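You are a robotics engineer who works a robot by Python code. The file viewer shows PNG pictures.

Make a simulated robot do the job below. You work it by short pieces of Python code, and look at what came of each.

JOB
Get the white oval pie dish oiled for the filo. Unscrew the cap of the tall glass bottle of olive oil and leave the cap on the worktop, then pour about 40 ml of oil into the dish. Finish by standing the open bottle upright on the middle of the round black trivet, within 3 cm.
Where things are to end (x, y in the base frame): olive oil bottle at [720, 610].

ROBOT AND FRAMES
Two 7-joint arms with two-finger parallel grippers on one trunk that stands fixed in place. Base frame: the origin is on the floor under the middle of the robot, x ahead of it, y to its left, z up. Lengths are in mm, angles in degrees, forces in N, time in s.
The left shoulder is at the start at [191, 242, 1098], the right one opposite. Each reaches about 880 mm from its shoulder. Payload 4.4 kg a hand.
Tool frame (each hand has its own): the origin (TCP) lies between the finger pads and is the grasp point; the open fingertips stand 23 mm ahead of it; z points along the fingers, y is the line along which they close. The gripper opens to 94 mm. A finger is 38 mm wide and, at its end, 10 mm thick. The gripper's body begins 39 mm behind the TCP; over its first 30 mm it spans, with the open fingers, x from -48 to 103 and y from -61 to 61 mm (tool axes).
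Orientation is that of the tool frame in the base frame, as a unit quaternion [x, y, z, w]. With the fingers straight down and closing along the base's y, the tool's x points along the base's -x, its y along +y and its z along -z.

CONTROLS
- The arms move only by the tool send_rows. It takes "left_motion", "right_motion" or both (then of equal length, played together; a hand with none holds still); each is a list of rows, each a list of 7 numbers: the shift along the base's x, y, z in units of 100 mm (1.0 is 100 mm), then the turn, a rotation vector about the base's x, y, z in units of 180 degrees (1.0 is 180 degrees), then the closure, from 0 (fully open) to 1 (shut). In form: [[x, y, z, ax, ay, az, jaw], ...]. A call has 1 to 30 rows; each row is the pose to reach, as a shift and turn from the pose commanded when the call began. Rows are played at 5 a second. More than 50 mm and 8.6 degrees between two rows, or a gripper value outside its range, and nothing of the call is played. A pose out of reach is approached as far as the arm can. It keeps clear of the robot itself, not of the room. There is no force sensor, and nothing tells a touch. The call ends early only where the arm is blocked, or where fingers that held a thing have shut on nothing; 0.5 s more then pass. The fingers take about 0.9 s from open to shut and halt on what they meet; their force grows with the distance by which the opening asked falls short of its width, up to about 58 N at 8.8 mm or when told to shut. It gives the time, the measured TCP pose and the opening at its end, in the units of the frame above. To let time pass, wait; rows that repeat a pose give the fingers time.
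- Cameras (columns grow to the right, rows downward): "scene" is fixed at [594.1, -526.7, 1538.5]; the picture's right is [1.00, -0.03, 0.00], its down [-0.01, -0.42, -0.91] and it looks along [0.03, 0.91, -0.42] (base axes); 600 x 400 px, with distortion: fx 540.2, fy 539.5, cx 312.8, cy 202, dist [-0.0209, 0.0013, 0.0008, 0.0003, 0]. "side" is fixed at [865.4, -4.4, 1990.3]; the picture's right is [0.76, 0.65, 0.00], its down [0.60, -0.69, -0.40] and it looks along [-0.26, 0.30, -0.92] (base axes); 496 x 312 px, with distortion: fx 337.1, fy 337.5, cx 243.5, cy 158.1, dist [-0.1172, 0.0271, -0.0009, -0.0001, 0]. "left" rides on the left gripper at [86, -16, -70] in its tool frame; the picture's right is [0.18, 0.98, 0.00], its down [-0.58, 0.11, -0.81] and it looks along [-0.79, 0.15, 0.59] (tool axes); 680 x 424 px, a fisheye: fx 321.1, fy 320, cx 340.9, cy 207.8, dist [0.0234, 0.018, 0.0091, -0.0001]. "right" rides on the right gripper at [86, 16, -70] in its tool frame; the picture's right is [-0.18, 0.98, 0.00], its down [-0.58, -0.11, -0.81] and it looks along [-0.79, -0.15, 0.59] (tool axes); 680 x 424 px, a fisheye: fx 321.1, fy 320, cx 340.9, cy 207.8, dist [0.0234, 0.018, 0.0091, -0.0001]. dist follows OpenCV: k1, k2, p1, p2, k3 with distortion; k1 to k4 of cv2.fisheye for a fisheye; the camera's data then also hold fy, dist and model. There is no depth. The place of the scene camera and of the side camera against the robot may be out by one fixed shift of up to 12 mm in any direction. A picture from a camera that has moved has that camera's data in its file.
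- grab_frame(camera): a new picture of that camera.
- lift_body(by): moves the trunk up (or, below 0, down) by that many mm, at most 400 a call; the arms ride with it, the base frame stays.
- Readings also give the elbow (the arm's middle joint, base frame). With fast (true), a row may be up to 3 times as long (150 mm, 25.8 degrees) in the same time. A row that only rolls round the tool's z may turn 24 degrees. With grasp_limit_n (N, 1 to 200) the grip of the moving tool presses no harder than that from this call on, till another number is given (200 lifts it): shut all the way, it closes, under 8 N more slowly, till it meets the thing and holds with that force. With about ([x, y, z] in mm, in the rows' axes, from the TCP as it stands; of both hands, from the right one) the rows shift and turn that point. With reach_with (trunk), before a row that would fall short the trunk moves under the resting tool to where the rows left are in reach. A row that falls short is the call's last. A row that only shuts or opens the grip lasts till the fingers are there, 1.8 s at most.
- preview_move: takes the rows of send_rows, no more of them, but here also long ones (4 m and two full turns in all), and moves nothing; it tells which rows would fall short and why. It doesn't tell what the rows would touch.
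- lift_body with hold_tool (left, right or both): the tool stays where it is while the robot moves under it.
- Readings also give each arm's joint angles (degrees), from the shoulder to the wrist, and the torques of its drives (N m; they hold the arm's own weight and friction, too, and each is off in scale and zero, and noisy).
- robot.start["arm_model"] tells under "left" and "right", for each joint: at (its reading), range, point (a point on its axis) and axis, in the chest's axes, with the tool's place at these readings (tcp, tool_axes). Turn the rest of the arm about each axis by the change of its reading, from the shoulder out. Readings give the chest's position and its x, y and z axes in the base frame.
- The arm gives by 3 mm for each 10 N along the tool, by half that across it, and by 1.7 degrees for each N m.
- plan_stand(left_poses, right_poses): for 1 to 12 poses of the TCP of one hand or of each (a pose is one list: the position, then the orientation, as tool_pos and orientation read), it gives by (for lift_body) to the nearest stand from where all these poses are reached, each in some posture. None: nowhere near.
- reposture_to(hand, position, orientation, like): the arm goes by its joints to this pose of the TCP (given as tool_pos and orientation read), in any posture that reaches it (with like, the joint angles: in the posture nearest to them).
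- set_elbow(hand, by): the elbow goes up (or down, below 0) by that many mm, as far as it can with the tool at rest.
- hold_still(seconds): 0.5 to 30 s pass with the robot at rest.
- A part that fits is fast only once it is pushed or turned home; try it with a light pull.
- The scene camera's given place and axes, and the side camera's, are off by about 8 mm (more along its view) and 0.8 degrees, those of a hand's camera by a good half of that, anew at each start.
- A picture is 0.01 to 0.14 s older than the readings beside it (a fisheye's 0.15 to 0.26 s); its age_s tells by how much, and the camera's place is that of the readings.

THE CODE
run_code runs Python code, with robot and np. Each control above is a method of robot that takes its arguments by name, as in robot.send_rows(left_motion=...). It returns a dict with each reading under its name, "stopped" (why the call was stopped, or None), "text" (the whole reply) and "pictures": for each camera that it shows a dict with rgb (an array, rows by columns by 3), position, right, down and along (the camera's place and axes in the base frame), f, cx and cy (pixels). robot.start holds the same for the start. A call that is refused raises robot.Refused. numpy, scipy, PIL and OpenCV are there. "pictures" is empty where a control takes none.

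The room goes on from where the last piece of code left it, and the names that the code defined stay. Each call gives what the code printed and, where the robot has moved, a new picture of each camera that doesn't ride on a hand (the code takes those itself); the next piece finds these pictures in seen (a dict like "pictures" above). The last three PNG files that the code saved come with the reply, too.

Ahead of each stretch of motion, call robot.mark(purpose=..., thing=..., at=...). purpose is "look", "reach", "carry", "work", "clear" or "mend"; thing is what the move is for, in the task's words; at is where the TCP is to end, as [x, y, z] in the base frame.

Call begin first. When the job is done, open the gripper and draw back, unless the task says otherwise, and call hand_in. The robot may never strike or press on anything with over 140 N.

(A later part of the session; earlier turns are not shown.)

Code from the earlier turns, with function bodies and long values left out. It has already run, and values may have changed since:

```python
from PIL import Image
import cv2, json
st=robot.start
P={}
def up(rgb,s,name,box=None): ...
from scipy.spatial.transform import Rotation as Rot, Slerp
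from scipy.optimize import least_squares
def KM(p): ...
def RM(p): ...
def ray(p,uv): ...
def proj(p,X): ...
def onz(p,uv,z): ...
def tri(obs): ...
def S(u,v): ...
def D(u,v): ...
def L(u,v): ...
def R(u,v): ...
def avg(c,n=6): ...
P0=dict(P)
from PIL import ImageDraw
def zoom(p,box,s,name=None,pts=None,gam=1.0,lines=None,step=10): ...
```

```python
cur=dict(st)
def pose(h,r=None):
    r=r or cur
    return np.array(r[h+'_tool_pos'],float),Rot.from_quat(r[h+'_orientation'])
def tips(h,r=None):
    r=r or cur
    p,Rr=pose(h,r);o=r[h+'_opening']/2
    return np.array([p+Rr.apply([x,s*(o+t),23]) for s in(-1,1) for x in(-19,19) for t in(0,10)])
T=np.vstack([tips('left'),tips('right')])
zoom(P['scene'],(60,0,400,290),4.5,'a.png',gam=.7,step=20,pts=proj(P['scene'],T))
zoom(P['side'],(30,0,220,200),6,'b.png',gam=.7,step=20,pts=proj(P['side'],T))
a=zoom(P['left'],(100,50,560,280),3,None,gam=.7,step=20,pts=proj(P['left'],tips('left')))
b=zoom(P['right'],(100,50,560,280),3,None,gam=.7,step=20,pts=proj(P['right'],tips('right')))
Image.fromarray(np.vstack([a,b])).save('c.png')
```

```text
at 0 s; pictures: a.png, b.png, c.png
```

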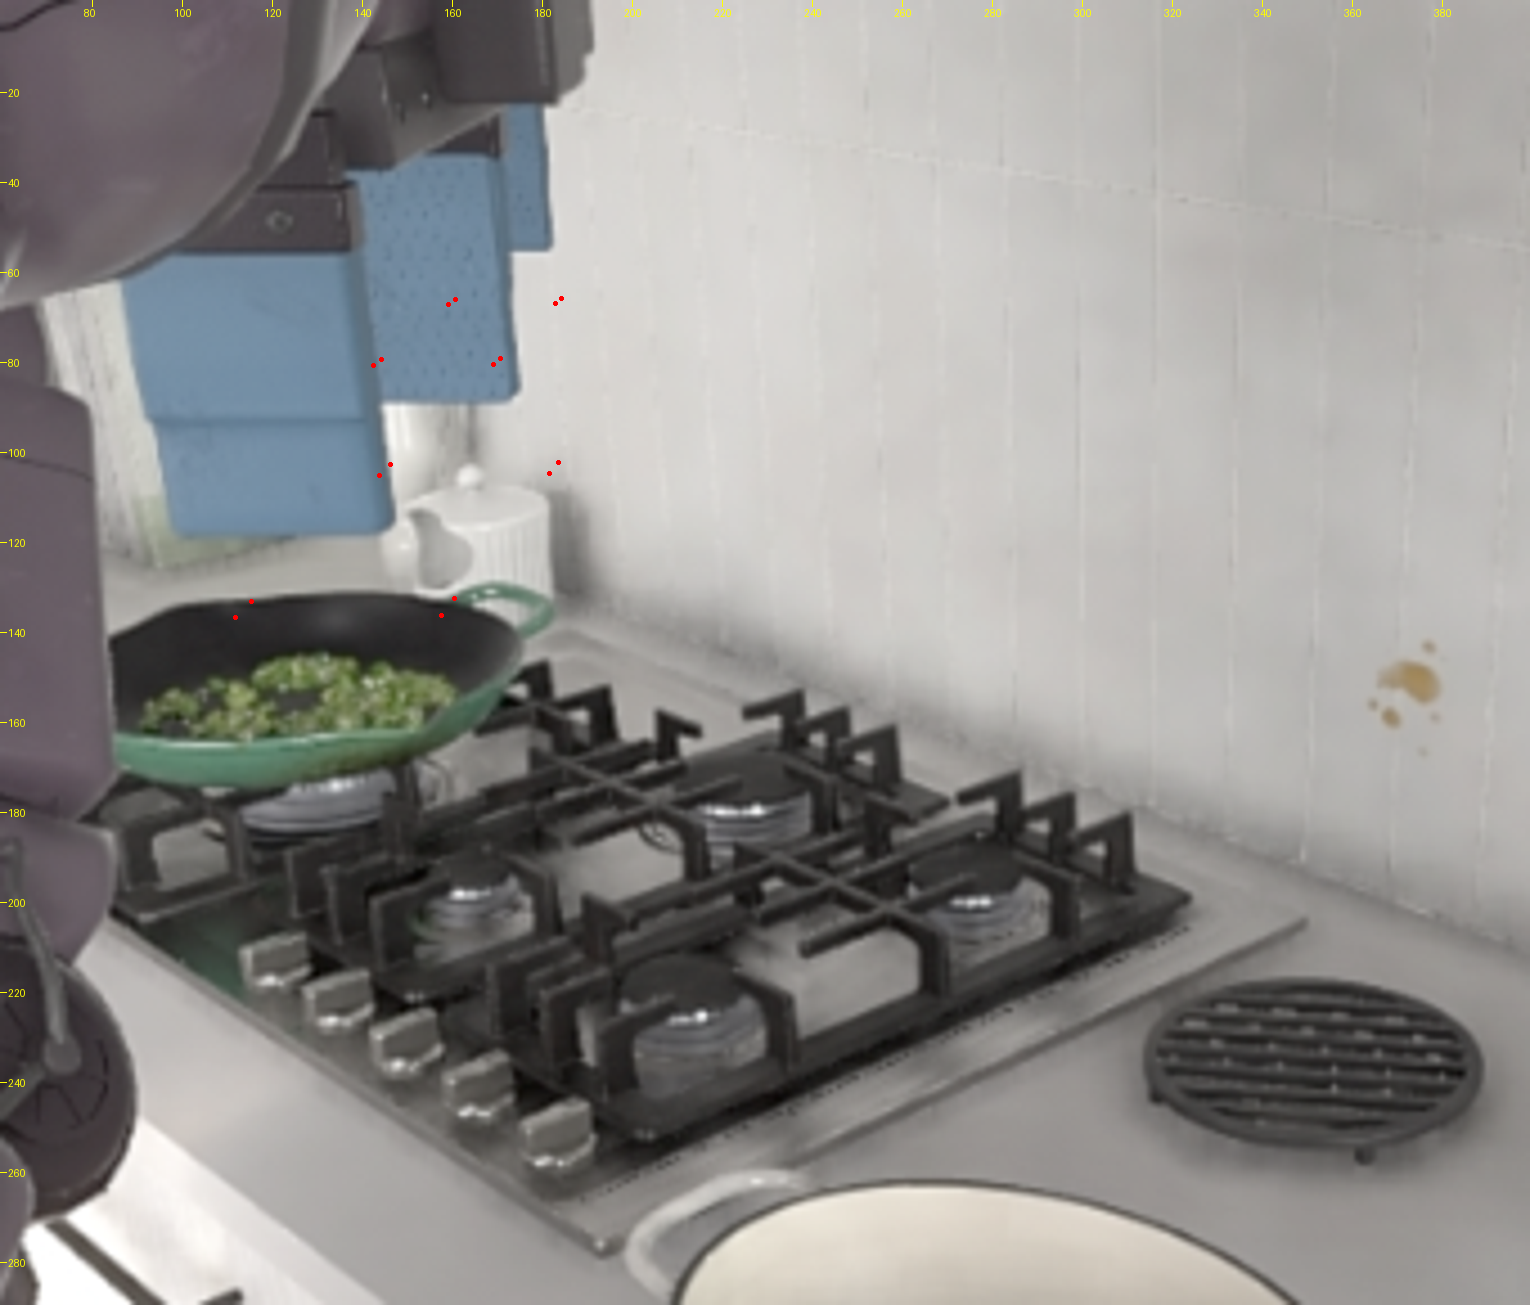

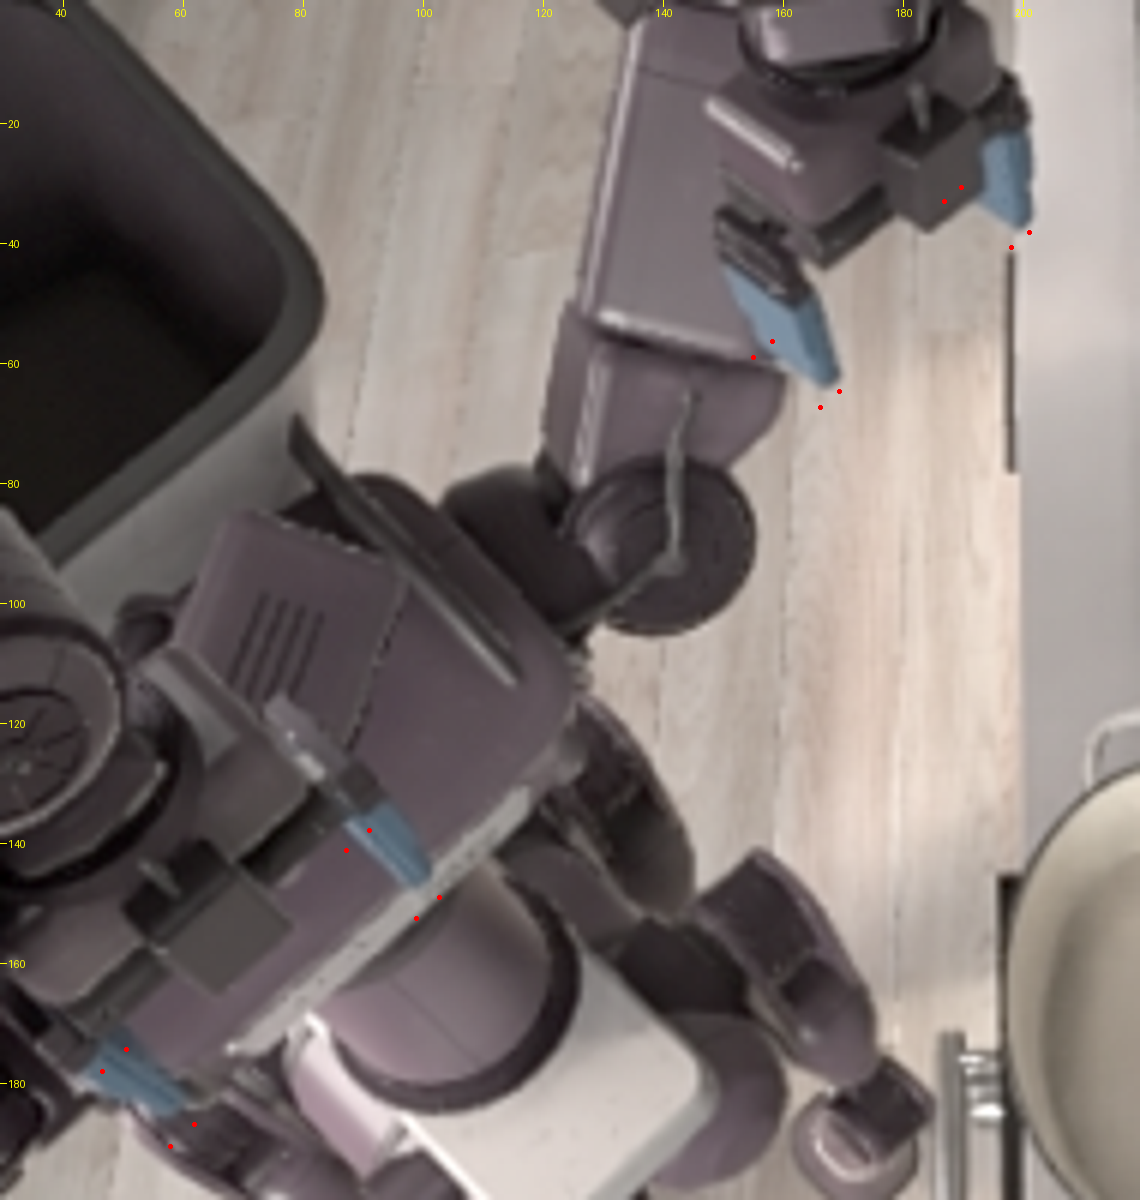

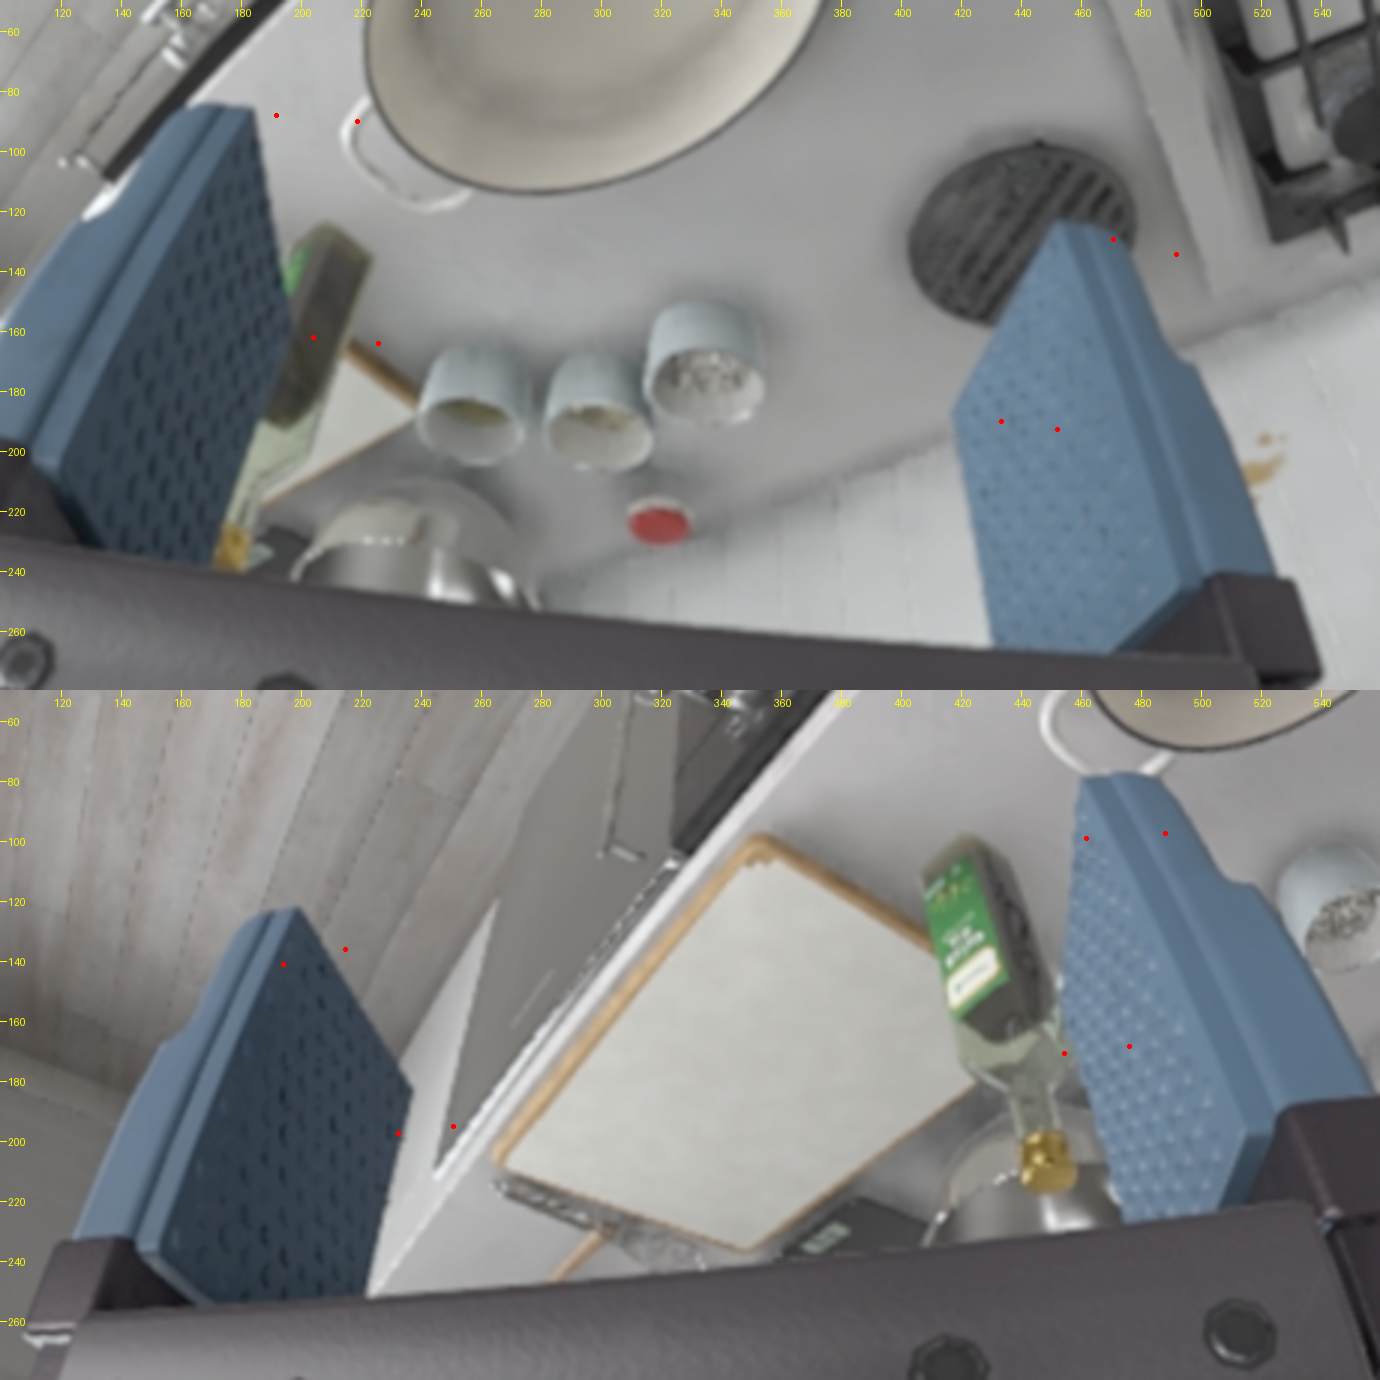

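```python
def toolpt(h,x,r=None):
    p,Rr=pose(h,r);return p+Rr.apply(x)
known=[]
for c,h,x,uv,s in [
('left','left',[18.4,-47,22.4],(184,86),2),('left','left',[-18.4,-47,22.4],(197.5,160),2.5),('left','left',[18.4,47,22.4],(452,123),2),('left','left',[-18.4,47,22.4],(416.5,187),2.5),
('right','right',[18.4,-47,22.4],(198.7,122),2),('right','right',[-18.4,-47,22.4],(237.3,183),2.5),('right','right',[18.4,47,22.4],(459.7,78.5),2),('right','right',[-18.4,47,22.4],(452,151),3),
('scene','right',[19,-56,23],(97.5,118.2),1),('scene','right',[-19,-47,23],(147.5,115.5),1),('scene','right',[-19,47,23],(173.3,88.8),1),('scene','left',[-19,56,23],(182.3,54.2),1),
('side','left',[-18.4,-47,22.4],(169.5,62.3),.8),('side','left',[-18.4,-55,22.4],(167,64),.8),('side','left',[-18.4,55,22.4],(201.5,36),.8),('side','left',[-18.4,47,22.4],(199,38),.8),
('side','right',[-18.4,55,22.4],(101.5,145),.8),('side','right',[-18.4,47,22.4],(99,147.5),.8),('side','right',[-18.4,-47,22.4],(61,183),.8),('side','right',[-18.4,-55,22.4],(57.5,185.5),.8)]:
    known.append((c,P0[c],toolpt(h,x,st),uv,s))
LM={'cap':dict(scene=(484.7,240),side=(257.3,258),right=(449,211.5)),
'trivet':dict(scene=(351.3,233.7),side=(324,131.7),left=(440,129),right=(632,60)),
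'timer':dict(scene=(551.5,269.5),side=(382,247),left=(319,225)),
'hobB':dict(scene=(350,204),side=(355.3,101.5),left=(504,147.5)),
'hobF':dict(scene=(193,276.5),side=(223.5,108.7)),
'bBR':dict(scene=(274,192),side=(315.3,66.5),left=(556.5,91)),
'bFR':dict(scene=(211,217.5),side=(263.3,68.5),left=(540,9)),
'stain':dict(scene=(377,143.2),left=(521,195.5),side=(385.3,79.3)),
'grate':dict(scene=(324,199),side=(343,88),left=(524,130)),
'board':dict(side=(206.3,292.5),right=(352,99)),
'board2':dict(side=(311,285.5),scene=(548,364.5)),
'ram1':dict(scene=(442,265),side=(327.7,200),left=(334.5,178.5),right=(550.5,128)),
'ram3':dict(scene=(520,323),side=(314.5,264),left=(256.5,193))}
OBS=[(n,c,P0[c],uv,1.0) for n in LM for c,uv in LM[n].items()]
cams=['scene','side','left','right']
def corr(p,d):
    q=dict(p);M=RM(p);U,_,Vt=np.linalg.svd(M);M=U@Vt
    q['position']=np.array(p['position'])+M@d[:3];M2=M@Rot.from_rotvec(np.radians(d[3:6])).as_matrix()
    q['right'],q['down'],q['along']=M2.T;return q
def bundle(extra=None):
    names=list(dict.fromkeys(o[0] for o in OBS))
    X0=[tri([(o[2],o[3]) for o in OBS if o[0]==n])[0] for n in names]
    def res(x):
        dd=dict(zip(cams,x[:24].reshape(4,6)));X=dict(zip(names,x[24:].reshape(-1,3)));r=[]
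        for c,p,Xk,uv,s in known: r+=list((proj(corr(p,dd[c]),Xk)[0]-uv)/s)
        for n,c,p,uv,s in OBS: r+=list((proj(corr(p,dd[c]),X[n])[0]-uv)/s)
        for c in cams: r+=list(dd[c]/(np.array([10,10,13,.8,.8,.8]) if c in('scene','side') else np.array([5,5,6,.5,.5,.5])))
        r+=list((X['trivet'][:2]-[720,610])/4)
        r+=[(X['hobB'][2]-X['hobF'][2])/1,(X['bBR'][2]-X['bFR'][2])/2]
        if extra: r+=list(extra(dd,X))
        return np.array(r)
    s=least_squares(res,np.r_[np.zeros(24),np.ravel(X0)],loss='soft_l1')
    sd=np.sqrt(np.diag(np.linalg.inv(s.jac.T@s.jac)))
    dd=dict(zip(cams,s.x[:24].reshape(4,6)));X=dict(zip(names,s.x[24:].reshape(-1,3)))
    print('cost',s.cost,len(s.fun),len(s.x));print(dd)
    for i,n in enumerate(names): print(n,X[n],sd[24+3*i:27+3*i])
    return dd,X,s
DD,X,sol=bundle()
print(sol.fun[:2*len(known)].reshape(-1,2).T)
C={c:corr(P0[c],DD[c]) for c in cams}
```

```text
cost 34.10512568845746 144 63
{'scene': array([ 8.96,  8.04, 20.21, -0.29, -0.47, -0.58]), 'side': array([ 0.23,  2.25, -1.  , -0.2 ,  0.05, -0.56]), 'left': array([ 9.03,  0.6 ,  6.3 , -0.22,  0.41,  0.16]), 'right': array([ 3.04,  4.98,  7.89, -0.15,  0.21,  0.32])}
cap [ 834.04   84.94 1191.93] [2.62 2.01 2.92]
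trivet [716.9  610.72 916.51] [2.89 3.37 4.92]
timer [1094.97  389.3   955.82] [4.5  4.25 5.77]
hobB [730.86 805.09 906.98] [3.72 6.47 5.58]
hobF [374.4  445.97 906.99] [3.76 5.84 5.57]
bBR [526.04 811.13 937.35] [3.14 6.8  5.73]
bFR [383.22 667.06 937.23] [3.53 5.2  5.82]
stain [ 782.2   831.7  1065.48] [4.35 7.34 7.37]
grate [660.69 820.06 913.66] [3.46 7.08 6.27]
board [774.59 -63.42 918.25] [4.22 2.58 7.46]
board2 [999.97 161.   918.66] [4.39 4.17 6.3 ]
ram1 [877.03 397.01 962.83] [3.36 3.39 4.59]
ram3 [964.46 210.46 964.14] [3.7  3.16 4.83]
[[ 0.4   0.21 -0.2  -0.14  0.09  0.15 -0.32  0.25 -0.1   0.51 -0.12 -0.86
   0.34  0.28 -0.61 -0.44  0.03 -0.72  0.2   0.52]
 [-0.01  0.28  0.03 -0.3  -0.26  0.08 -0.15  1.3   0.41 -0.2  -0.09 -0.43
  -0.91 -0.4   0.04 -0.06  1.01  1.36 -0.77 -0.19]]
at 0 s; pictures: none, as the robot has not moved
```

```python
def rsq(a,r,n=6):
    pts=[]
    for k in range(4):
        c=np.array([[1,1],[-1,1],[-1,-1],[1,-1]][k])*(a-r)
        for t in np.linspace(k*90,k*90+90,n): pts.append(c+r*np.array([np.cos(np.radians(t)),np.sin(np.radians(t))]))
    pts.append(pts[0]);return np.array(pts)
def ring(c,z,a,r,yaw):
    q=rsq(a,r);q=np.c_[q,np.zeros(len(q))]
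    return Rot.from_euler('z',yaw,degrees=True).apply(q)+[c[0],c[1],z]
B=np.array([834.,85.]);yawB=43
def rings(B,yawB): return [ring(B,1191,15.5,15.5,0),ring(B,1168,15.5,15.5,0),ring(B,1135,14,14,0),ring(B,1095,31,9,yawB),ring(B,1060,27,6,yawB),ring(B,902,31,9,yawB)]
for c,box,s,n in [('scene',(420,220,530,400),7,'a.png'),('side',(235,240,285,290),16,'b.png'),('right',(390,85,480,230),8,'c.png')]:
    a=zoom(C[c],box,s,None,gam=.6,lines=[proj(C[c],r) for r in rings(B,yawB)]);b=zoom(C[c],box,s,None,gam=.6)
    Image.fromarray(np.hstack([a,b])).save(n)
for z in(975,985):
    print(z,[onz(C['side'],uv,z) for uv in [(227,126),(233,210.5),(197.5,168),(264,168)]])
    print([onz(C['scene'],uv,z) for uv in [(268,262.2),(303,348.5),(209,296),(364.5,315)]])
print([onz(C['side'],uv,902) for uv in [(199.5,20),(200,100),(201.5,300),(369,100),(406,260)]])
print(tri([(C['scene'],(415,37.5)),(C['side'],(384,86))]))
```

```text
975 [array([462.85, 374.49, 975.  ]), array([675.57, 169.5 , 975.  ]), array([495.28, 197.56, 975.  ]), array([656.58, 340.34, 975.  ])]
[array([535.26, 390.53, 975.  ]), array([602.92, 138.39, 975.  ]), array([438.61, 277.82, 975.  ]), array([705.19, 220.93, 975.  ])]
985 [array([466.83, 370.74, 985.  ]), array([677.46, 167.77, 985.  ]), array([498.95, 195.55, 985.  ]), array([658.66, 336.93, 985.  ])]
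[array([536.51, 374.06, 985.  ]), array([602.93, 126.51, 985.  ]), array([441.62, 263.4 , 985.  ]), array([703.33, 207.56, 985.  ])]
[array([-12.51, 709.47, 902.  ]), array([280.58, 416.57, 902.  ]), array([777.42, -89.34, 902.  ]), array([766.34, 852.16, 902.  ]), array([1192.43,  425.39,  902.  ])]
(array([ 815.29,  532.47, 1378.31]), array([0.98, 0.98]))
at 0 s; pictures: a.png, b.png, c.png
```

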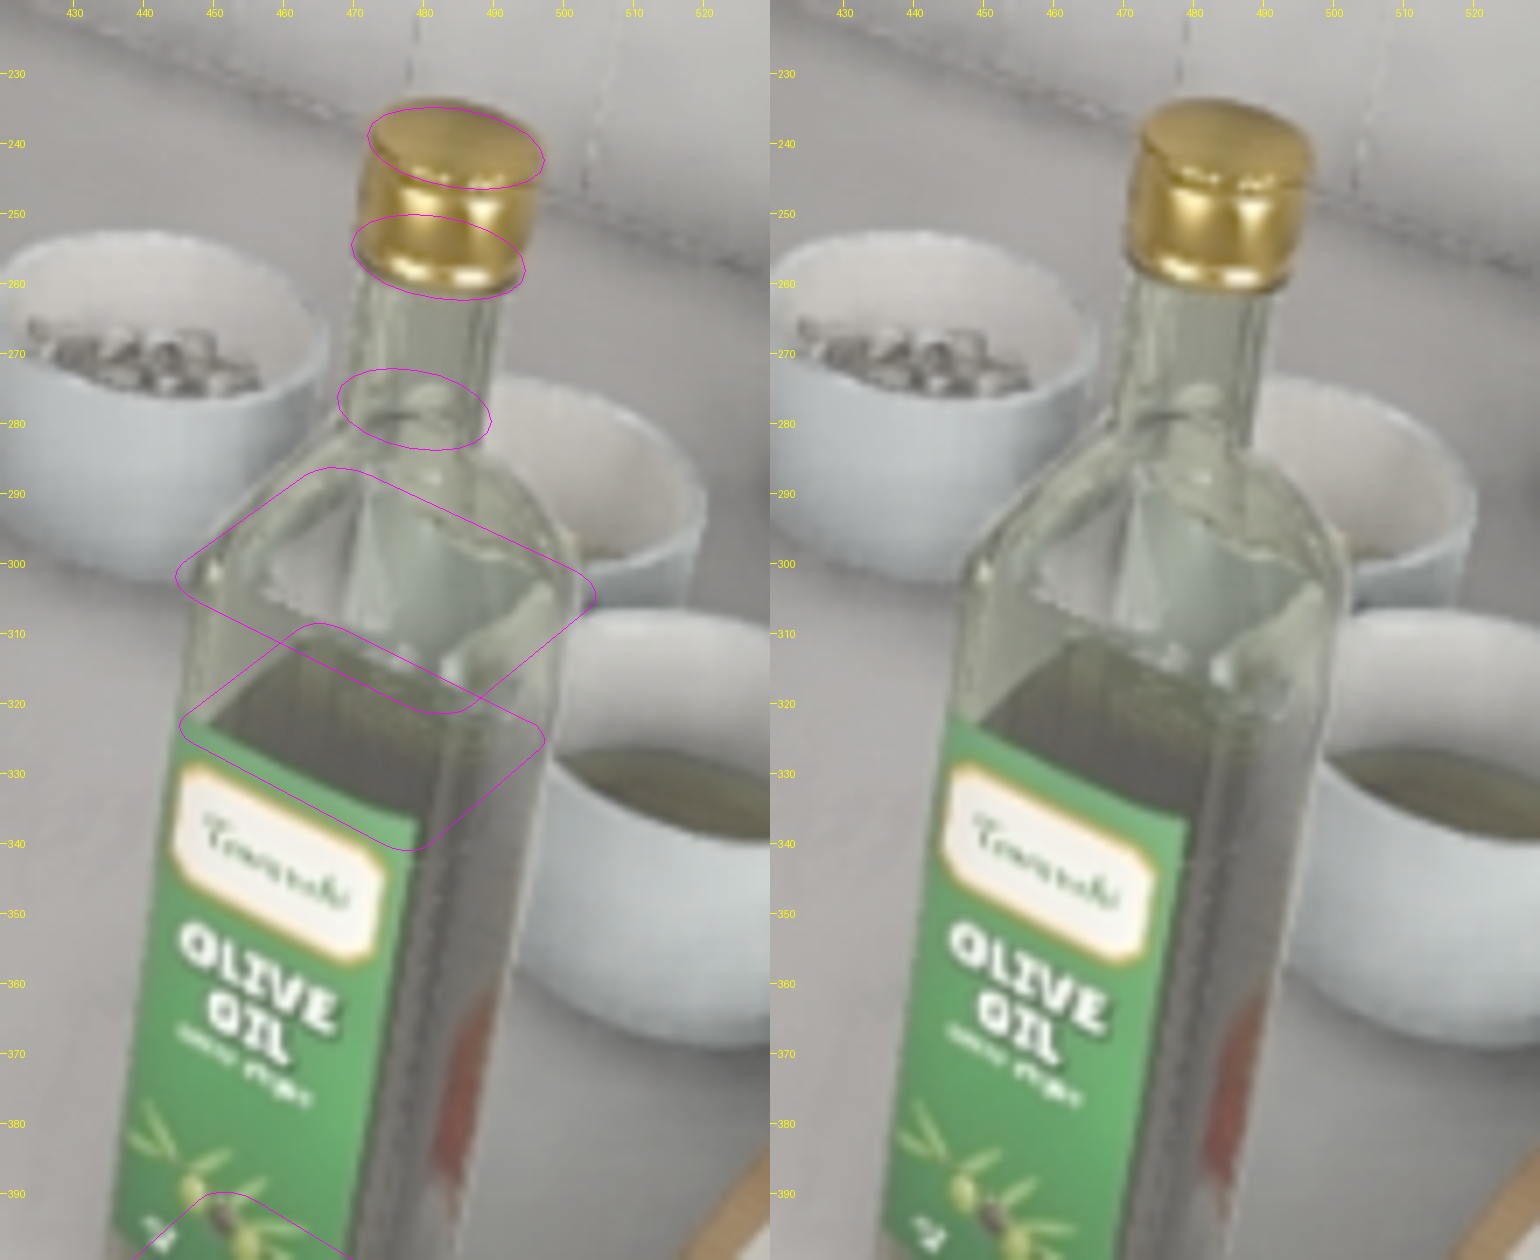

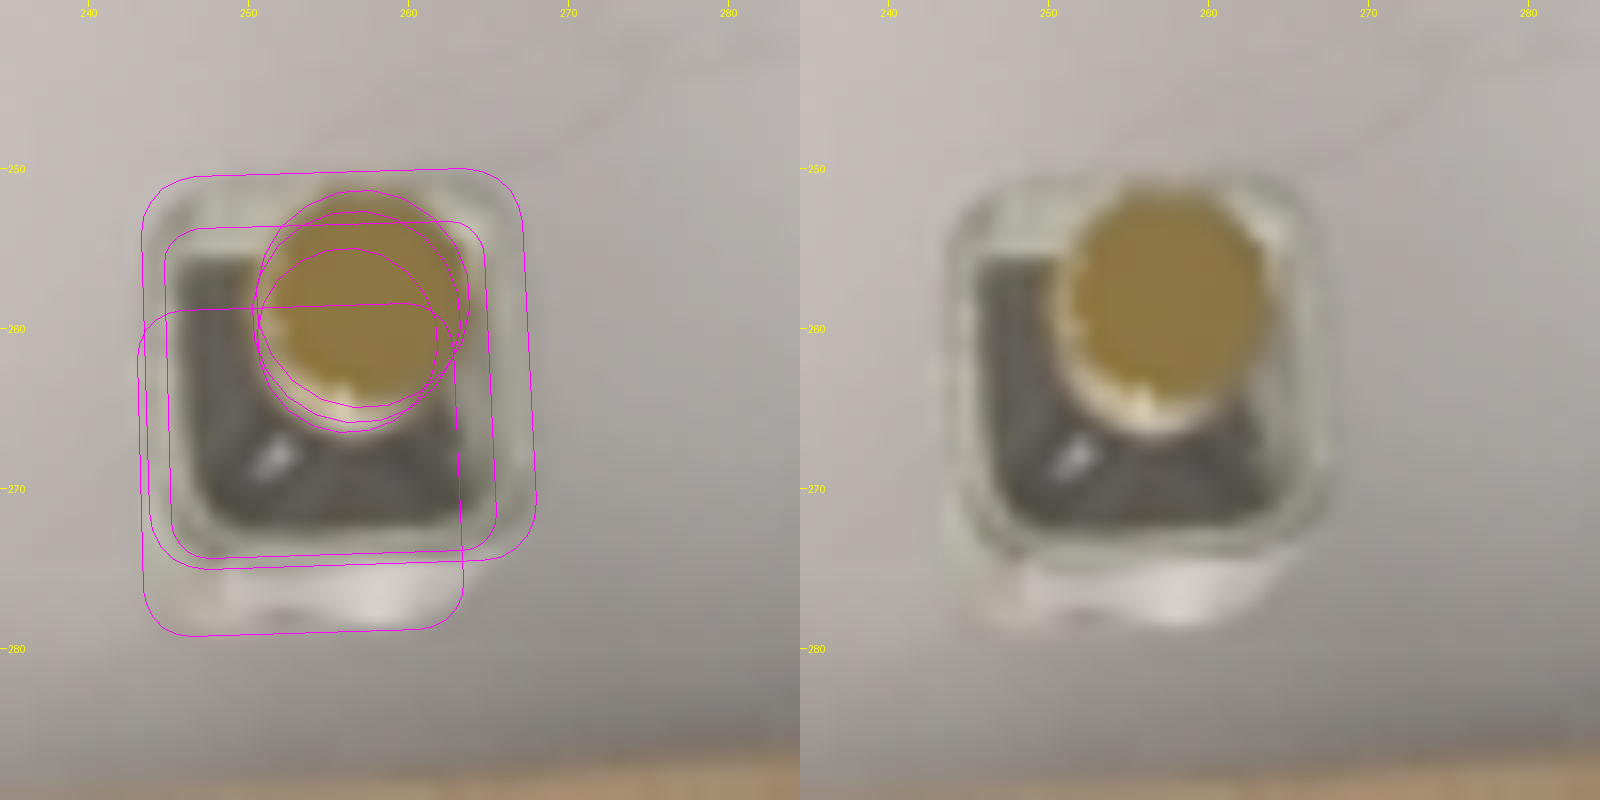

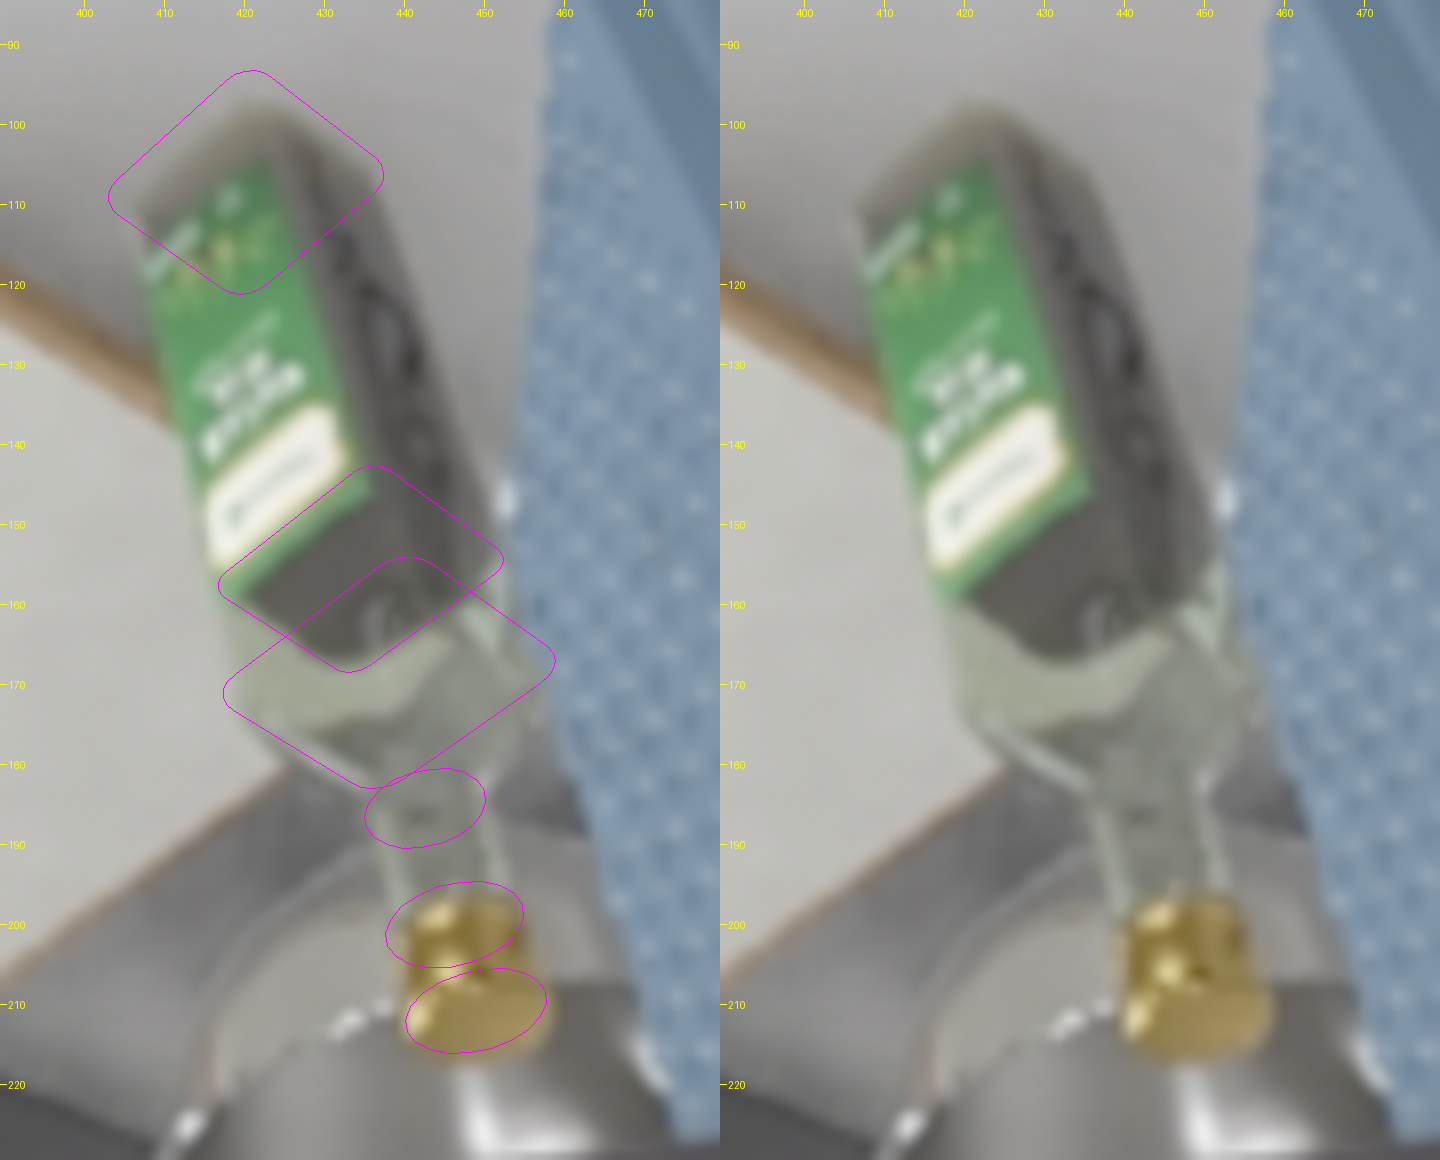

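```python
def Rz(a): return Rot.from_euler('z',a,degrees=True)
def side_R(yaw,pitch):
    z=np.array([np.cos(np.radians(yaw))*np.cos(np.radians(pitch)),np.sin(np.radians(yaw))*np.cos(np.radians(pitch)),-np.sin(np.radians(pitch))])
    x=np.array([0,0,1.])-z*z[2];x/=np.linalg.norm(x)
    return Rot.from_matrix(np.array([x,np.cross(z,x),z]).T)
DOWN=Rot.from_quat([0,1,0,0])
def down_R(yaw): return Rz(yaw)*DOWN
def pl(p,R_): return [float(v) for v in list(p)+list(R_.as_quat())]
def u(a): return np.array([np.cos(np.radians(a)),np.sin(np.radians(a)),0])
RL=side_R(-46,12);pL=np.array([834,85,1025])-8*u(-46)
for y in(0,90,180):
    r=robot.plan_stand(left_poses=[pl(pL,RL)],right_poses=[pl([834,85,1188],down_R(y))]);print(y,r)
print(robot.plan_stand(right_poses=[pl([834,85,1188],down_R(0)),pl([834,85,1235],down_R(0))]))
print(robot.plan_stand(right_poses=[pl([790,60,935],down_R(0))]))
print(robot.plan_stand(left_poses=[pl(pL,RL)]))
AM=st['arm_model']
def fk(h,q,r=None):
    r=r or cur
    m=AM[h];Rc=np.eye(3);tc=np.zeros(3);pts=[]
    for i in range(7):
        a=np.array(m['axis'][i]);a=a/np.linalg.norm(a);p=np.array(m['point'][i])
        pts.append(Rc@p+tc)
        Ri=Rot.from_rotvec(a*np.radians(q[i]-m['at'][i])).as_matrix()
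        tc=Rc@(p-Ri@p)+tc;Rc=Rc@Ri
    Ch=np.array(r['chest axes']).T;c0=np.array(r['chest position'])
    return Ch@(Rc@m['tcp']+tc)+c0,Rot.from_matrix(Ch@Rc@np.array(m['tool_axes']).T),np.array(pts)@Ch.T+c0
for h in('left','right'):
    p,R_,pts=fk(h,st[h+'_joint angles']);print(p,R_.as_quat());print(pts,np.linalg.norm(pts[3]-pts[1]),np.linalg.norm(pts[5]-pts[3]),np.linalg.norm(p-pts[5]))
```

```text
0 {'stopped': None, 'text': 'by: None', 'by': None, 'pictures': {}}
90 {'stopped': None, 'text': 'by: None', 'by': None, 'pictures': {}}
180 {'stopped': None, 'text': 'by: None', 'by': None, 'pictures': {}}
{'stopped': None, 'text': 'by: None', 'by': None, 'pictures': {}}
{'stopped': None, 'text': 'by: -100.0', 'by': -100.0, 'pictures': {}}
{'stopped': None, 'text': 'by: 0.0', 'by': 0.0, 'pictures': {}}
[ 393.32  307.99 1397.55] [-0.  1. -0. -0.]
[[ 170.16  171.11 1098.55]
 [ 190.68  242.22 1098.17]
 [ 170.43  317.18 1179.32]
 [ 145.36  478.42 1386.79]
 [ 223.77  436.35 1459.68]
 [ 393.53  308.02 1559.51]
 [ 393.43  308.01 1504.48]] 375.6916573778248 347.06695524152303 161.95606612709705
[ 457.79  -36.33 1424.29] [0. 1. 0. 0.]
[[ 170.29 -170.49 1098.55]
 [ 194.2  -231.68 1132.49]
 [ 260.6  -271.75 1213.72]
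 [ 417.14 -336.31 1416.22]
 [ 442.88 -248.49 1486.04]
 [ 457.64  -36.5  1586.29]
 [ 457.68  -36.48 1531.35]] 375.70481209738097 347.05538333813007 162.00341824163635
at 0 s; pictures: scene, side
```

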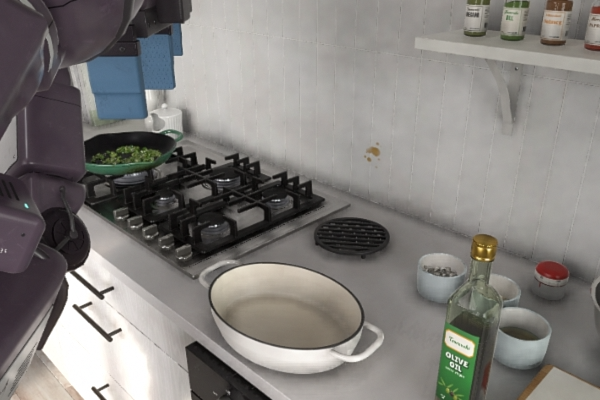

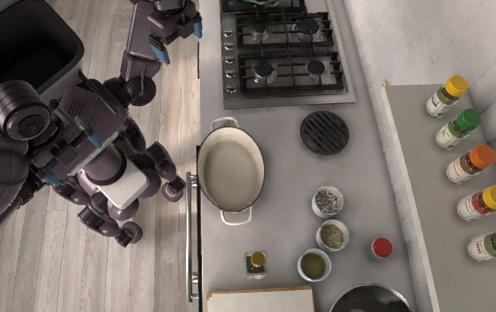

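```python
def ik(h,p,R_,q0,elz=None,r=None):
    m=AM[h];lo,hi=np.array(m['range']).T
    def f(q):
        pp,RR,pts=fk(h,q,r)
        return np.r_[pp-p,(RR*R_.inv()).as_rotvec()*300,[0 if elz is None else (pts[3][2]-elz)*.05],(q-q0)*.003]
    s=least_squares(f,np.clip(q0,lo+.1,hi-.1),bounds=(lo,hi))
    return s.x,np.linalg.norm(s.fun[:6]),fk(h,s.x,r)[2][3]
rng=np.random.default_rng(0)
def allik(h,p,R_,elz,n=14):
    lo,hi=np.array(AM[h]['range']).T;out=[]
    for i in range(n):
        q,e,el=ik(h,np.array(p,float),R_,rng.uniform(lo,hi),elz)
        if e<1 and not any(np.abs(q-o).max()<10 for o in out): out.append(q);print(' ',q.round(),el.round())
def row(p0,R0,p,R_,j): return [float(v) for v in list((np.array(p)-p0)/100)+list((R_*R0.inv()).as_rotvec()/np.pi)+[j]]
p0,R0=pose('left')
pre=pL-RL.apply([0,0,90])+[0,0,15]
r=robot.preview_move(left_motion=[row(p0,R0,pre,RL,0),row(p0,R0,pL,RL,0)]);print(r)
print(np.degrees((RL*R0.inv()).magnitude()))
for elz in(1000,1150,1250): print(elz);allik('left',pL,RL,elz,8)
```

```text
{'stopped': None, 'text': 'left hand would fall short: row 2 (row 2: joint 1, 2 at its end (1 is at the shoulder); short by 39.0 mm and 0.0 degrees; another posture of the arm reaches the last pose; with reach_with the robot looks for a place from which the rows are in reach)', 'left hand would fall short': 'row 2 (row 2: joint 1, 2 at its end (1 is at the shoulder); short by 39.0 mm and 0.0 degrees; another posture of the arm reaches the last pose; with reach_with the robot looks for a place from which the rows are in reach)', 'pictures': {}}
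144.57579794634418
1000
  [  93.  -23.   63.   98. -164.   91.  -66.] [452.  20. 935.]
  [  82.   56.  -43.   97.   58.  -24. -164.] [ 487.  456. 1000.]
  [  82.   56.  -43.   97. -122.   24.   16.] [ 486.  456. 1000.]
1150
  [ 138.  -19.  128.   97.  164.   91. -106.] [ 473.  -23. 1150.]
  [ 104.   66.  -78.   98. -164.    9.   76.] [ 498.  467. 1116.]
1250
  [ 136.   61. -126.   98.  -58.  -24.   -8.] [ 510.  406. 1250.]
  [ 148.   -9.  147.   97.  152.   85. -120.] [ 484.   10. 1226.]
  [ 104.   66.  -78.   98. -164.    9.   76.] [ 498.  467. 1118.]
  [ 136.   61. -125.   98.  122.   23.  172.] [ 510.  407. 1248.]
at 0 s; pictures: scene, side
```

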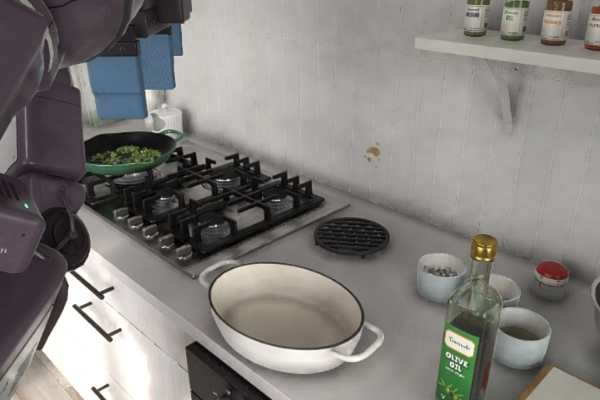

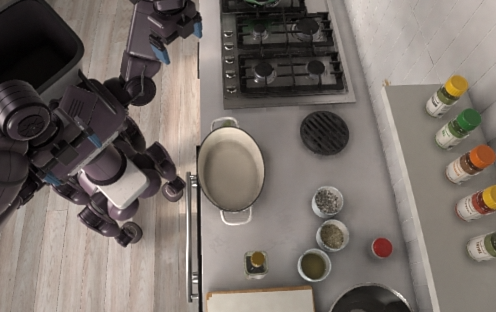

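```python
DISH=np.array([571,270,980.])
def pourpose(psi,tilt,lip,hm=165):
    Rt=Rot.from_rotvec(u(psi)*np.radians(tilt))
    return np.array(lip)-Rt.apply(np.array([0,0,hm])+8*u(psi)+10*u(psi-90)),Rt*side_R(psi,12)
for elz in(1180,1260):
  for psi in(-45,-25):
    print('elz',elz,'psi',psi)
    q=np.array([130,61,-120,98,-58,-24,-8.])
    keys=[('pre',pre+[0,0,30],RL),('grasp',pL,RL),('hold',[755,25,1045],side_R(-40,12))]
    pp,RR=pourpose(psi,84,[580,280,1050])
    keys+=[('up',pp+[0,0,40],side_R(psi,12)),('45',pp+[0,0,30],pourpose(psi,45,[0,0,0])[1]),('pour',pp,RR),('up',pp+[0,0,40],side_R(psi,12)),('triv',[712,610,1040],side_R(10,12))]
    for n,p,R_ in keys:
        q,e,el=ik('left',np.array(p,float),R_,q,elz);print(n,np.round(p),q.round(),round(e,1),el.round())
print('right')
q=np.array(st['right_joint angles'])
for p in([760,20,1260],[760,20,1215],[730,20,1260],[730,20,1215],[770,30,932]):
  for elz in(1300,1400):
    q,e,el=ik('right',np.array(p,float),down_R(0),q,elz);print(p,q.round(),round(e,1),el.round())
```

```text
elz 1180 psi -45
pre [ 767.  154. 1089.] [ 112.   82.  -84.  112.   20.   -8. -101.] 0.0 [ 432.  526. 1181.]
grasp [ 828.   91. 1025.] [ 119.   66. -100.   98.  -39.  -12.  -39.] 0.0 [ 504.  449. 1180.]
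hold [ 755   25 1045] [119.  64. -94. 114.  -0. -33. -76.] 0.0 [ 513.  436. 1180.]
up [ 691.  402. 1083.] [ 164.  113. -147.  108.    9.   25.  -98.] 0.1 [ 252.  598. 1197.]
45 [ 691.  402. 1073.] [ 162.  115. -147.  112.   33.   15. -167.] 0.0 [ 244.  601. 1189.]
pour [ 691.  402. 1043.] [ 167.  126. -147.  118.   -5.    8. -172.] 53.5 [ 198.  608. 1134.]
up [ 691.  402. 1083.] [ 164.  113. -147.  108.    9.   25.  -98.] 0.1 [ 252.  598. 1197.]
triv [ 712  610 1040] [ 153.  117. -143.  102.  -10.  -20.  -69.] 0.0 [ 226.  604. 1180.]
elz 1180 psi -25
pre [ 767.  154. 1089.] [ 112.   82.  -84.  112.   20.   -8. -101.] 0.0 [ 432.  526. 1181.]
grasp [ 828.   91. 1025.] [ 119.   66. -100.   98.  -39.  -12.  -39.] 0.0 [ 504.  449. 1180.]
hold [ 755   25 1045] [119.  64. -94. 114.  -0. -33. -76.] 0.0 [ 513.  436. 1180.]
up [ 643.  433. 1083.] [ 132.  124. -114.  123. -164.   -2.   79.] 0.0 [ 175.  603. 1188.]
45 [ 643.  433. 1073.] [ 159.  130. -138.  126. -164.   11.   26.] 0.3 [ 168.  607. 1128.]
pour [ 643.  433. 1043.] [ 170.  140. -147.  127. -164.   12.  -22.] 24.4 [ 145.  597. 1059.]
up [ 643.  433. 1083.] [ 138.  125. -119.  123.  -35.    2.  -51.] 0.0 [ 174.  605. 1178.]
triv [ 712  610 1040] [ 153.  117. -143.  102.  -11.  -20.  -68.] 0.0 [ 226.  604. 1180.]
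elz 1260 psi -45
pre [ 767.  154. 1089.] [ 140.   79. -120.  111.  -53.  -14.  -19.] 0.0 [ 434.  495. 1260.]
grasp [ 828.   91. 1025.] [ 139.   59. -130.   97.  -59.  -26.   -5.] 0.0 [ 510.  396. 1260.]
hold [ 755   25 1045] [ 138.   60. -118.  113.  -15.  -36.  -49.] 0.0 [ 511.  396. 1260.]
up [ 691.  402. 1083.] [  20.  120.  -12.  106. -134.  -31.   58.] 0.0 [ 268.  570. 1260.]
45 [ 691.  402. 1073.] [  23.  120.  -17.  111. -109.  -27.  -12.] 0.0 [ 265.  571. 1260.]
pour [ 691.  402. 1043.] [ 151.  110. -147.  114. -103.  -27.  -69.] 0.1 [ 264.  595. 1204.]
up [ 691.  402. 1083.] [  20.  120.  -12.  106.   45.   31. -122.] 0.0 [ 268.  571. 1260.]
triv [ 712  610 1040] [  -3.  140.  -22.   99.  138.   40. -172.] 0.2 [ 336.  494. 1326.]
elz 1260 psi -25
pre [ 767.  154. 1089.] [ 140.   79. -120.  111.  -53.  -14.  -19.] 0.0 [ 434.  495. 1260.]
grasp [ 828.   91. 1025.] [ 139.   59. -130.   97.  -59.  -26.   -5.] 0.0 [ 510.  396. 1260.]
hold [ 755   25 1045] [ 138.   60. -118.  113.  -15.  -36.  -49.] 0.0 [ 511.  396. 1260.]
up [ 643.  433. 1083.] [  77.  124.  -68.  123.   87.   14. -164.] 0.0 [ 194.  581. 1260.]
45 [ 643.  433. 1073.] [ 73. 124. -66. 127. -54. -23. -67.] 0.0 [ 200.  581. 1260.]
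pour [ 643.  433. 1043.] [  49.  121.  -51.  127.  -55.  -41. -104.] 0.0 [ 234.  578. 1260.]
up [ 643.  433. 1083.] [ 77. 124. -68. 123. -92. -15.  16.] 0.0 [ 194.  581. 1260.]
triv [ 712  610 1040] [ 23. 121. -27. 101. -31. -26. -26.] 0.0 [ 263.  572. 1260.]
right
[760, 20, 1260] [ 144.   33.  -80.   49.  -69.  109. -129.] 0.0 [ 532. -211. 1300.]
[760, 20, 1260] [ 167.   23. -147.   48.  -11.   91. -151.] 0.0 [ 455. -143. 1388.]
[760, 20, 1215] [ 145.   36.  -89.   57.  -63.  100. -128.] 0.0 [ 532. -230. 1300.]
[760, 20, 1215] [ 167.   23. -147.   56.  -12.   83. -150.] 0.0 [ 457. -148. 1388.]
[730, 20, 1260] [ 143.   37.  -76.   59.  -69.  109. -122.] 0.0 [ 532. -238. 1300.]
[730, 20, 1260] [ 167.   31. -130.   59.  -27.   89. -140.] 0.0 [ 455. -191. 1400.]
[730, 20, 1215] [ 144.   39.  -85.   66.  -64.  101. -121.] 0.0 [ 532. -254. 1300.]
[730, 20, 1215] [ 167.   31. -134.   65.  -24.   81. -140.] 0.0 [ 455. -191. 1400.]
[770, 30, 932] [ 149.   18. -147.   69.  -18.   52. -145.] 0.1 [ 525. -130. 1281.]
[770, 30, 932] [ 149.   18. -147.   69.  -18.   52. -145.] 0.3 [ 525. -130. 1282.]
at 0 s; pictures: none, as the robot has not moved
```

```python
def ikstep(h,p,R_,q,r=None):
    q=np.array(q,float)
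    for it in range(4):
        pp,RR,_=fk(h,q,r);e=np.r_[p-pp,(R_*RR.inv()).as_rotvec()*300]
        J=np.zeros((6,7))
        for i in range(7):
            d=q.copy();d[i]+=.01;p2,R2,_=fk(h,d,r);J[:,i]=np.r_[p2-pp,(R2*RR.inv()).as_rotvec()*300]/.01
        q+=J.T@np.linalg.solve(J@J.T+.01*np.eye(6),e)
    return q
def simseq(h,q,keys,n=8):
    p,R_,_=fk(h,q)
    for nm,p1,R1 in keys:
        sl=Slerp([0,1],Rot.concatenate([R_,R1]));p1=np.array(p1,float)
        for s in np.linspace(0,1,n+1)[1:]: q=ikstep(h,p+(p1-p)*s,sl(s),q)
        p,R_=p1,R1;print(nm,p.round(),q.round(),fk(h,q)[2][3].round())
    return q
for elz in(1200,1260):
    q,e,el=ik('left',pre+[0,0,30],RL,np.array([135,75,-115,108,-50,-20,-20.]),elz);print(q.round(),el.round())
    psi=-75;pp,RR=pourpose(psi,84,[600,265,1050])
    simseq('left',q,[('grasp',pL,RL),('hold',[750,25,1045],side_R(-46,12)),('up',pp+[0,0,70],side_R(psi,12)),('pour',pp,RR),('up',pp+[0,0,50],side_R(psi,12)),('triv',[712,610,1040],side_R(-30,12))])
```

```text
[119.  82. -93. 112.  -4.  -8. -75.] [ 432.  520. 1201.]
grasp [ 828.   91. 1025.] [110.  67. -87.  98. -10.  -9. -75.] [ 501.  462. 1142.]
hold [ 750.   25. 1045.] [118.  65. -93. 113.  -3. -26. -76.] [ 508.  445. 1177.]
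up [ 757.  315. 1113.] [ 97.  90. -68.  87.  -4.  54. -85.] [ 383.  562. 1160.]
pour [ 757.  315. 1043.] [  67.   85.  -42.   94.    2.   38. -181.] [ 360.  578. 1081.]
up [ 757.  315. 1093.] [ 97.  90. -71.  87.  -2.  54. -88.] [ 384.  562. 1157.]
triv [ 712.  610. 1040.] [  77.  110.  -76.   81.   31.   41. -111.] [ 264.  597. 1198.]
[ 140.   79. -120.  111.  -53.  -14.  -19.] [ 434.  495. 1260.]
grasp [ 828.   91. 1025.] [ 130.   64. -116.   98.  -55.  -19.  -16.] [ 508.  425. 1224.]
hold [ 750.   25. 1045.] [ 144.   58. -128.  113.  -31.  -33.  -30.] [ 504.  379. 1290.]
up [ 757.  315. 1113.] [ 149.   84. -141.   86. -150.  -59.   69.] [ 397.  516. 1274.]
pour [ 757.  315. 1043.] [ 123.   90. -117.   94. -137.  -47.  -33.] [ 388.  550. 1203.]
up [ 757.  315. 1093.] [ 146.   84. -140.   86. -149.  -59.   66.] [ 402.  517. 1266.]
triv [ 712.  610. 1040.] [ 149.  109. -149.   80. -150.  -41.   67.] [ 267.  594. 1204.]
at 0 s; pictures: none, as the robot has not moved
```

```python
RL=side_R(-46,12);pL=np.array([834,85,1028])-8*u(-46)
pre=pL-80*u(-46)+[0,0,35]
qg,e,el=ik('left',pre,RL,np.array([125,75,-105,108,-30,-15,-50.]),1215);print(pre,qg.round(),el.round(),e)
q0=np.array(st['left_joint angles'])
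for s in np.linspace(0,1,11):
    p,R_,pts=fk('left',q0+(qg-q0)*s);print(p.round(),R_.apply([0,0,1]),R_.apply([1,0,0]),pts[3].round(),pts[5].round())
for psi in(-60,-45,-30):
    pp,RR=pourpose(psi,84,[600,265,1050]);print(psi)
    simseq('left',qg,[('grasp',pL,RL),('hold',[750,25,1045],side_R(-46,12)),('up',pp+[0,0,70],side_R(psi,12)),('pour',pp,RR),('up',pp+[0,0,50],side_R(psi,12)),('triv',[712,610,1040],side_R(0,12))])
```

```text
[ 772.87  148.3  1063.  ] [ 126.   79. -105.  111.  -40.  -11.  -38.] [ 445.  505. 1215.] 0.0003165533401227911
[ 393.  308. 1398.] [-0. -0. -1.] [-1. -0.  0.] [ 145.  478. 1387.] [ 394.  308. 1560.]
[ 458.  389. 1370.] [ 0.24  0.04 -0.97] [-0.97 -0.05 -0.24] [ 151.  516. 1353.] [ 419.  381. 1527.]
[ 521.  464. 1337.] [ 0.43  0.16 -0.89] [-0.9   0.   -0.43] [ 165.  546. 1318.] [ 452.  438. 1481.]
[ 582.  521. 1303.] [ 0.57  0.3  -0.77] [-0.82  0.16 -0.55] [ 189.  569. 1284.] [ 490.  473. 1427.]
[ 642.  550. 1270.] [ 0.69  0.4  -0.61] [-0.73  0.4  -0.56] [ 219.  584. 1253.] [ 531.  485. 1369.]
[ 702.  545. 1244.] [ 0.8   0.43 -0.41] [-0.59  0.68 -0.44] [ 255.  590. 1227.] [ 572.  475. 1311.]
[ 757.  502. 1222.] [ 0.92  0.34 -0.21] [-0.38  0.91 -0.17] [ 295.  588. 1208.] [ 608.  447. 1257.]
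[ 797.  426. 1200.] [ 0.99  0.13 -0.05] [-0.12  0.97  0.2 ] [ 336.  577. 1197.] [ 637.  404. 1208.]
[ 815.  328. 1170.] [ 0.98 -0.17  0.03] [0.12 0.79 0.59] [ 376.  559. 1195.] [ 656.  355. 1166.]
[ 805.  227. 1124.] [ 0.87 -0.48 -0.03] [0.24 0.38 0.89] [ 413.  535. 1201.] [ 664.  306. 1128.]
[ 773.  148. 1063.] [ 0.68 -0.7  -0.21] [ 0.14 -0.15  0.98] [ 445.  505. 1215.] [ 663.  262. 1097.]
-60
grasp [ 828.   91. 1028.] [ 121.   66. -102.   98.  -41.  -13.  -36.] [ 504.  447. 1186.]
hold [ 750.   25. 1045.] [ 136.   62. -116.  113.  -23.  -29.  -45.] [ 507.  408. 1252.]
up [ 739.  354. 1113.] [ 60.  90. -22.  95. -26.  42. -65.] [ 330.  591. 1104.]
pour [ 739.  354. 1043.] [  40.   69.    1.  102.  -51.   31. -139.] [308. 572. 962.]
up [ 739.  354. 1093.] [ 58.  89. -23.  95. -25.  41. -68.] [ 329.  592. 1097.]
triv [ 712.  610. 1040.] [-12.  99.  27.  95.  -8.  -6. -73.] [ 215.  614. 1152.]
-45
grasp [ 828.   91. 1028.] [ 121.   66. -102.   98.  -41.  -13.  -36.] [ 504.  447. 1186.]
hold [ 750.   25. 1045.] [ 136.   62. -116.  113.  -23.  -29.  -45.] [ 507.  408. 1252.]
up [ 711.  387. 1113.] [ 32. 100.  -1. 104. -21.  25. -64.] [ 269.  606. 1146.]
pour [ 711.  387. 1043.] [  26.   79.    6.  111.  -64.   10. -121.] [ 254.  602. 1010.]
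up [ 711.  387. 1093.] [ 32.  98.  -2. 105. -22.  24. -65.] [ 269.  608. 1131.]
triv [ 712.  610. 1040.] [-16. 100.  29.  95. -22.  -7. -57.] [ 218.  612. 1161.]
-30
grasp [ 828.   91. 1028.] [ 121.   66. -102.   98.  -41.  -13.  -36.] [ 504.  447. 1186.]
hold [ 750.   25. 1045.] [ 136.   62. -116.  113.  -23.  -29.  -45.] [ 507.  408. 1252.]
up [ 676.  412. 1113.] [ 143.  119. -119.  118.  -30.    7.  -54.] [ 213.  604. 1189.]
pour [ 676.  412. 1043.] [ 117.  113. -112.  123.  -59.  -29. -110.] [ 244.  599. 1203.]
up [ 676.  412. 1093.] [ 171.  124. -146.  117.  -60.   10.  -30.] [ 212.  607. 1144.]
triv [ 712.  610. 1040.] [ 137.  116. -129.   99.  -56.  -10.  -23.] [ 228.  602. 1192.]
at 0 s; pictures: none, as the robot has not moved
```

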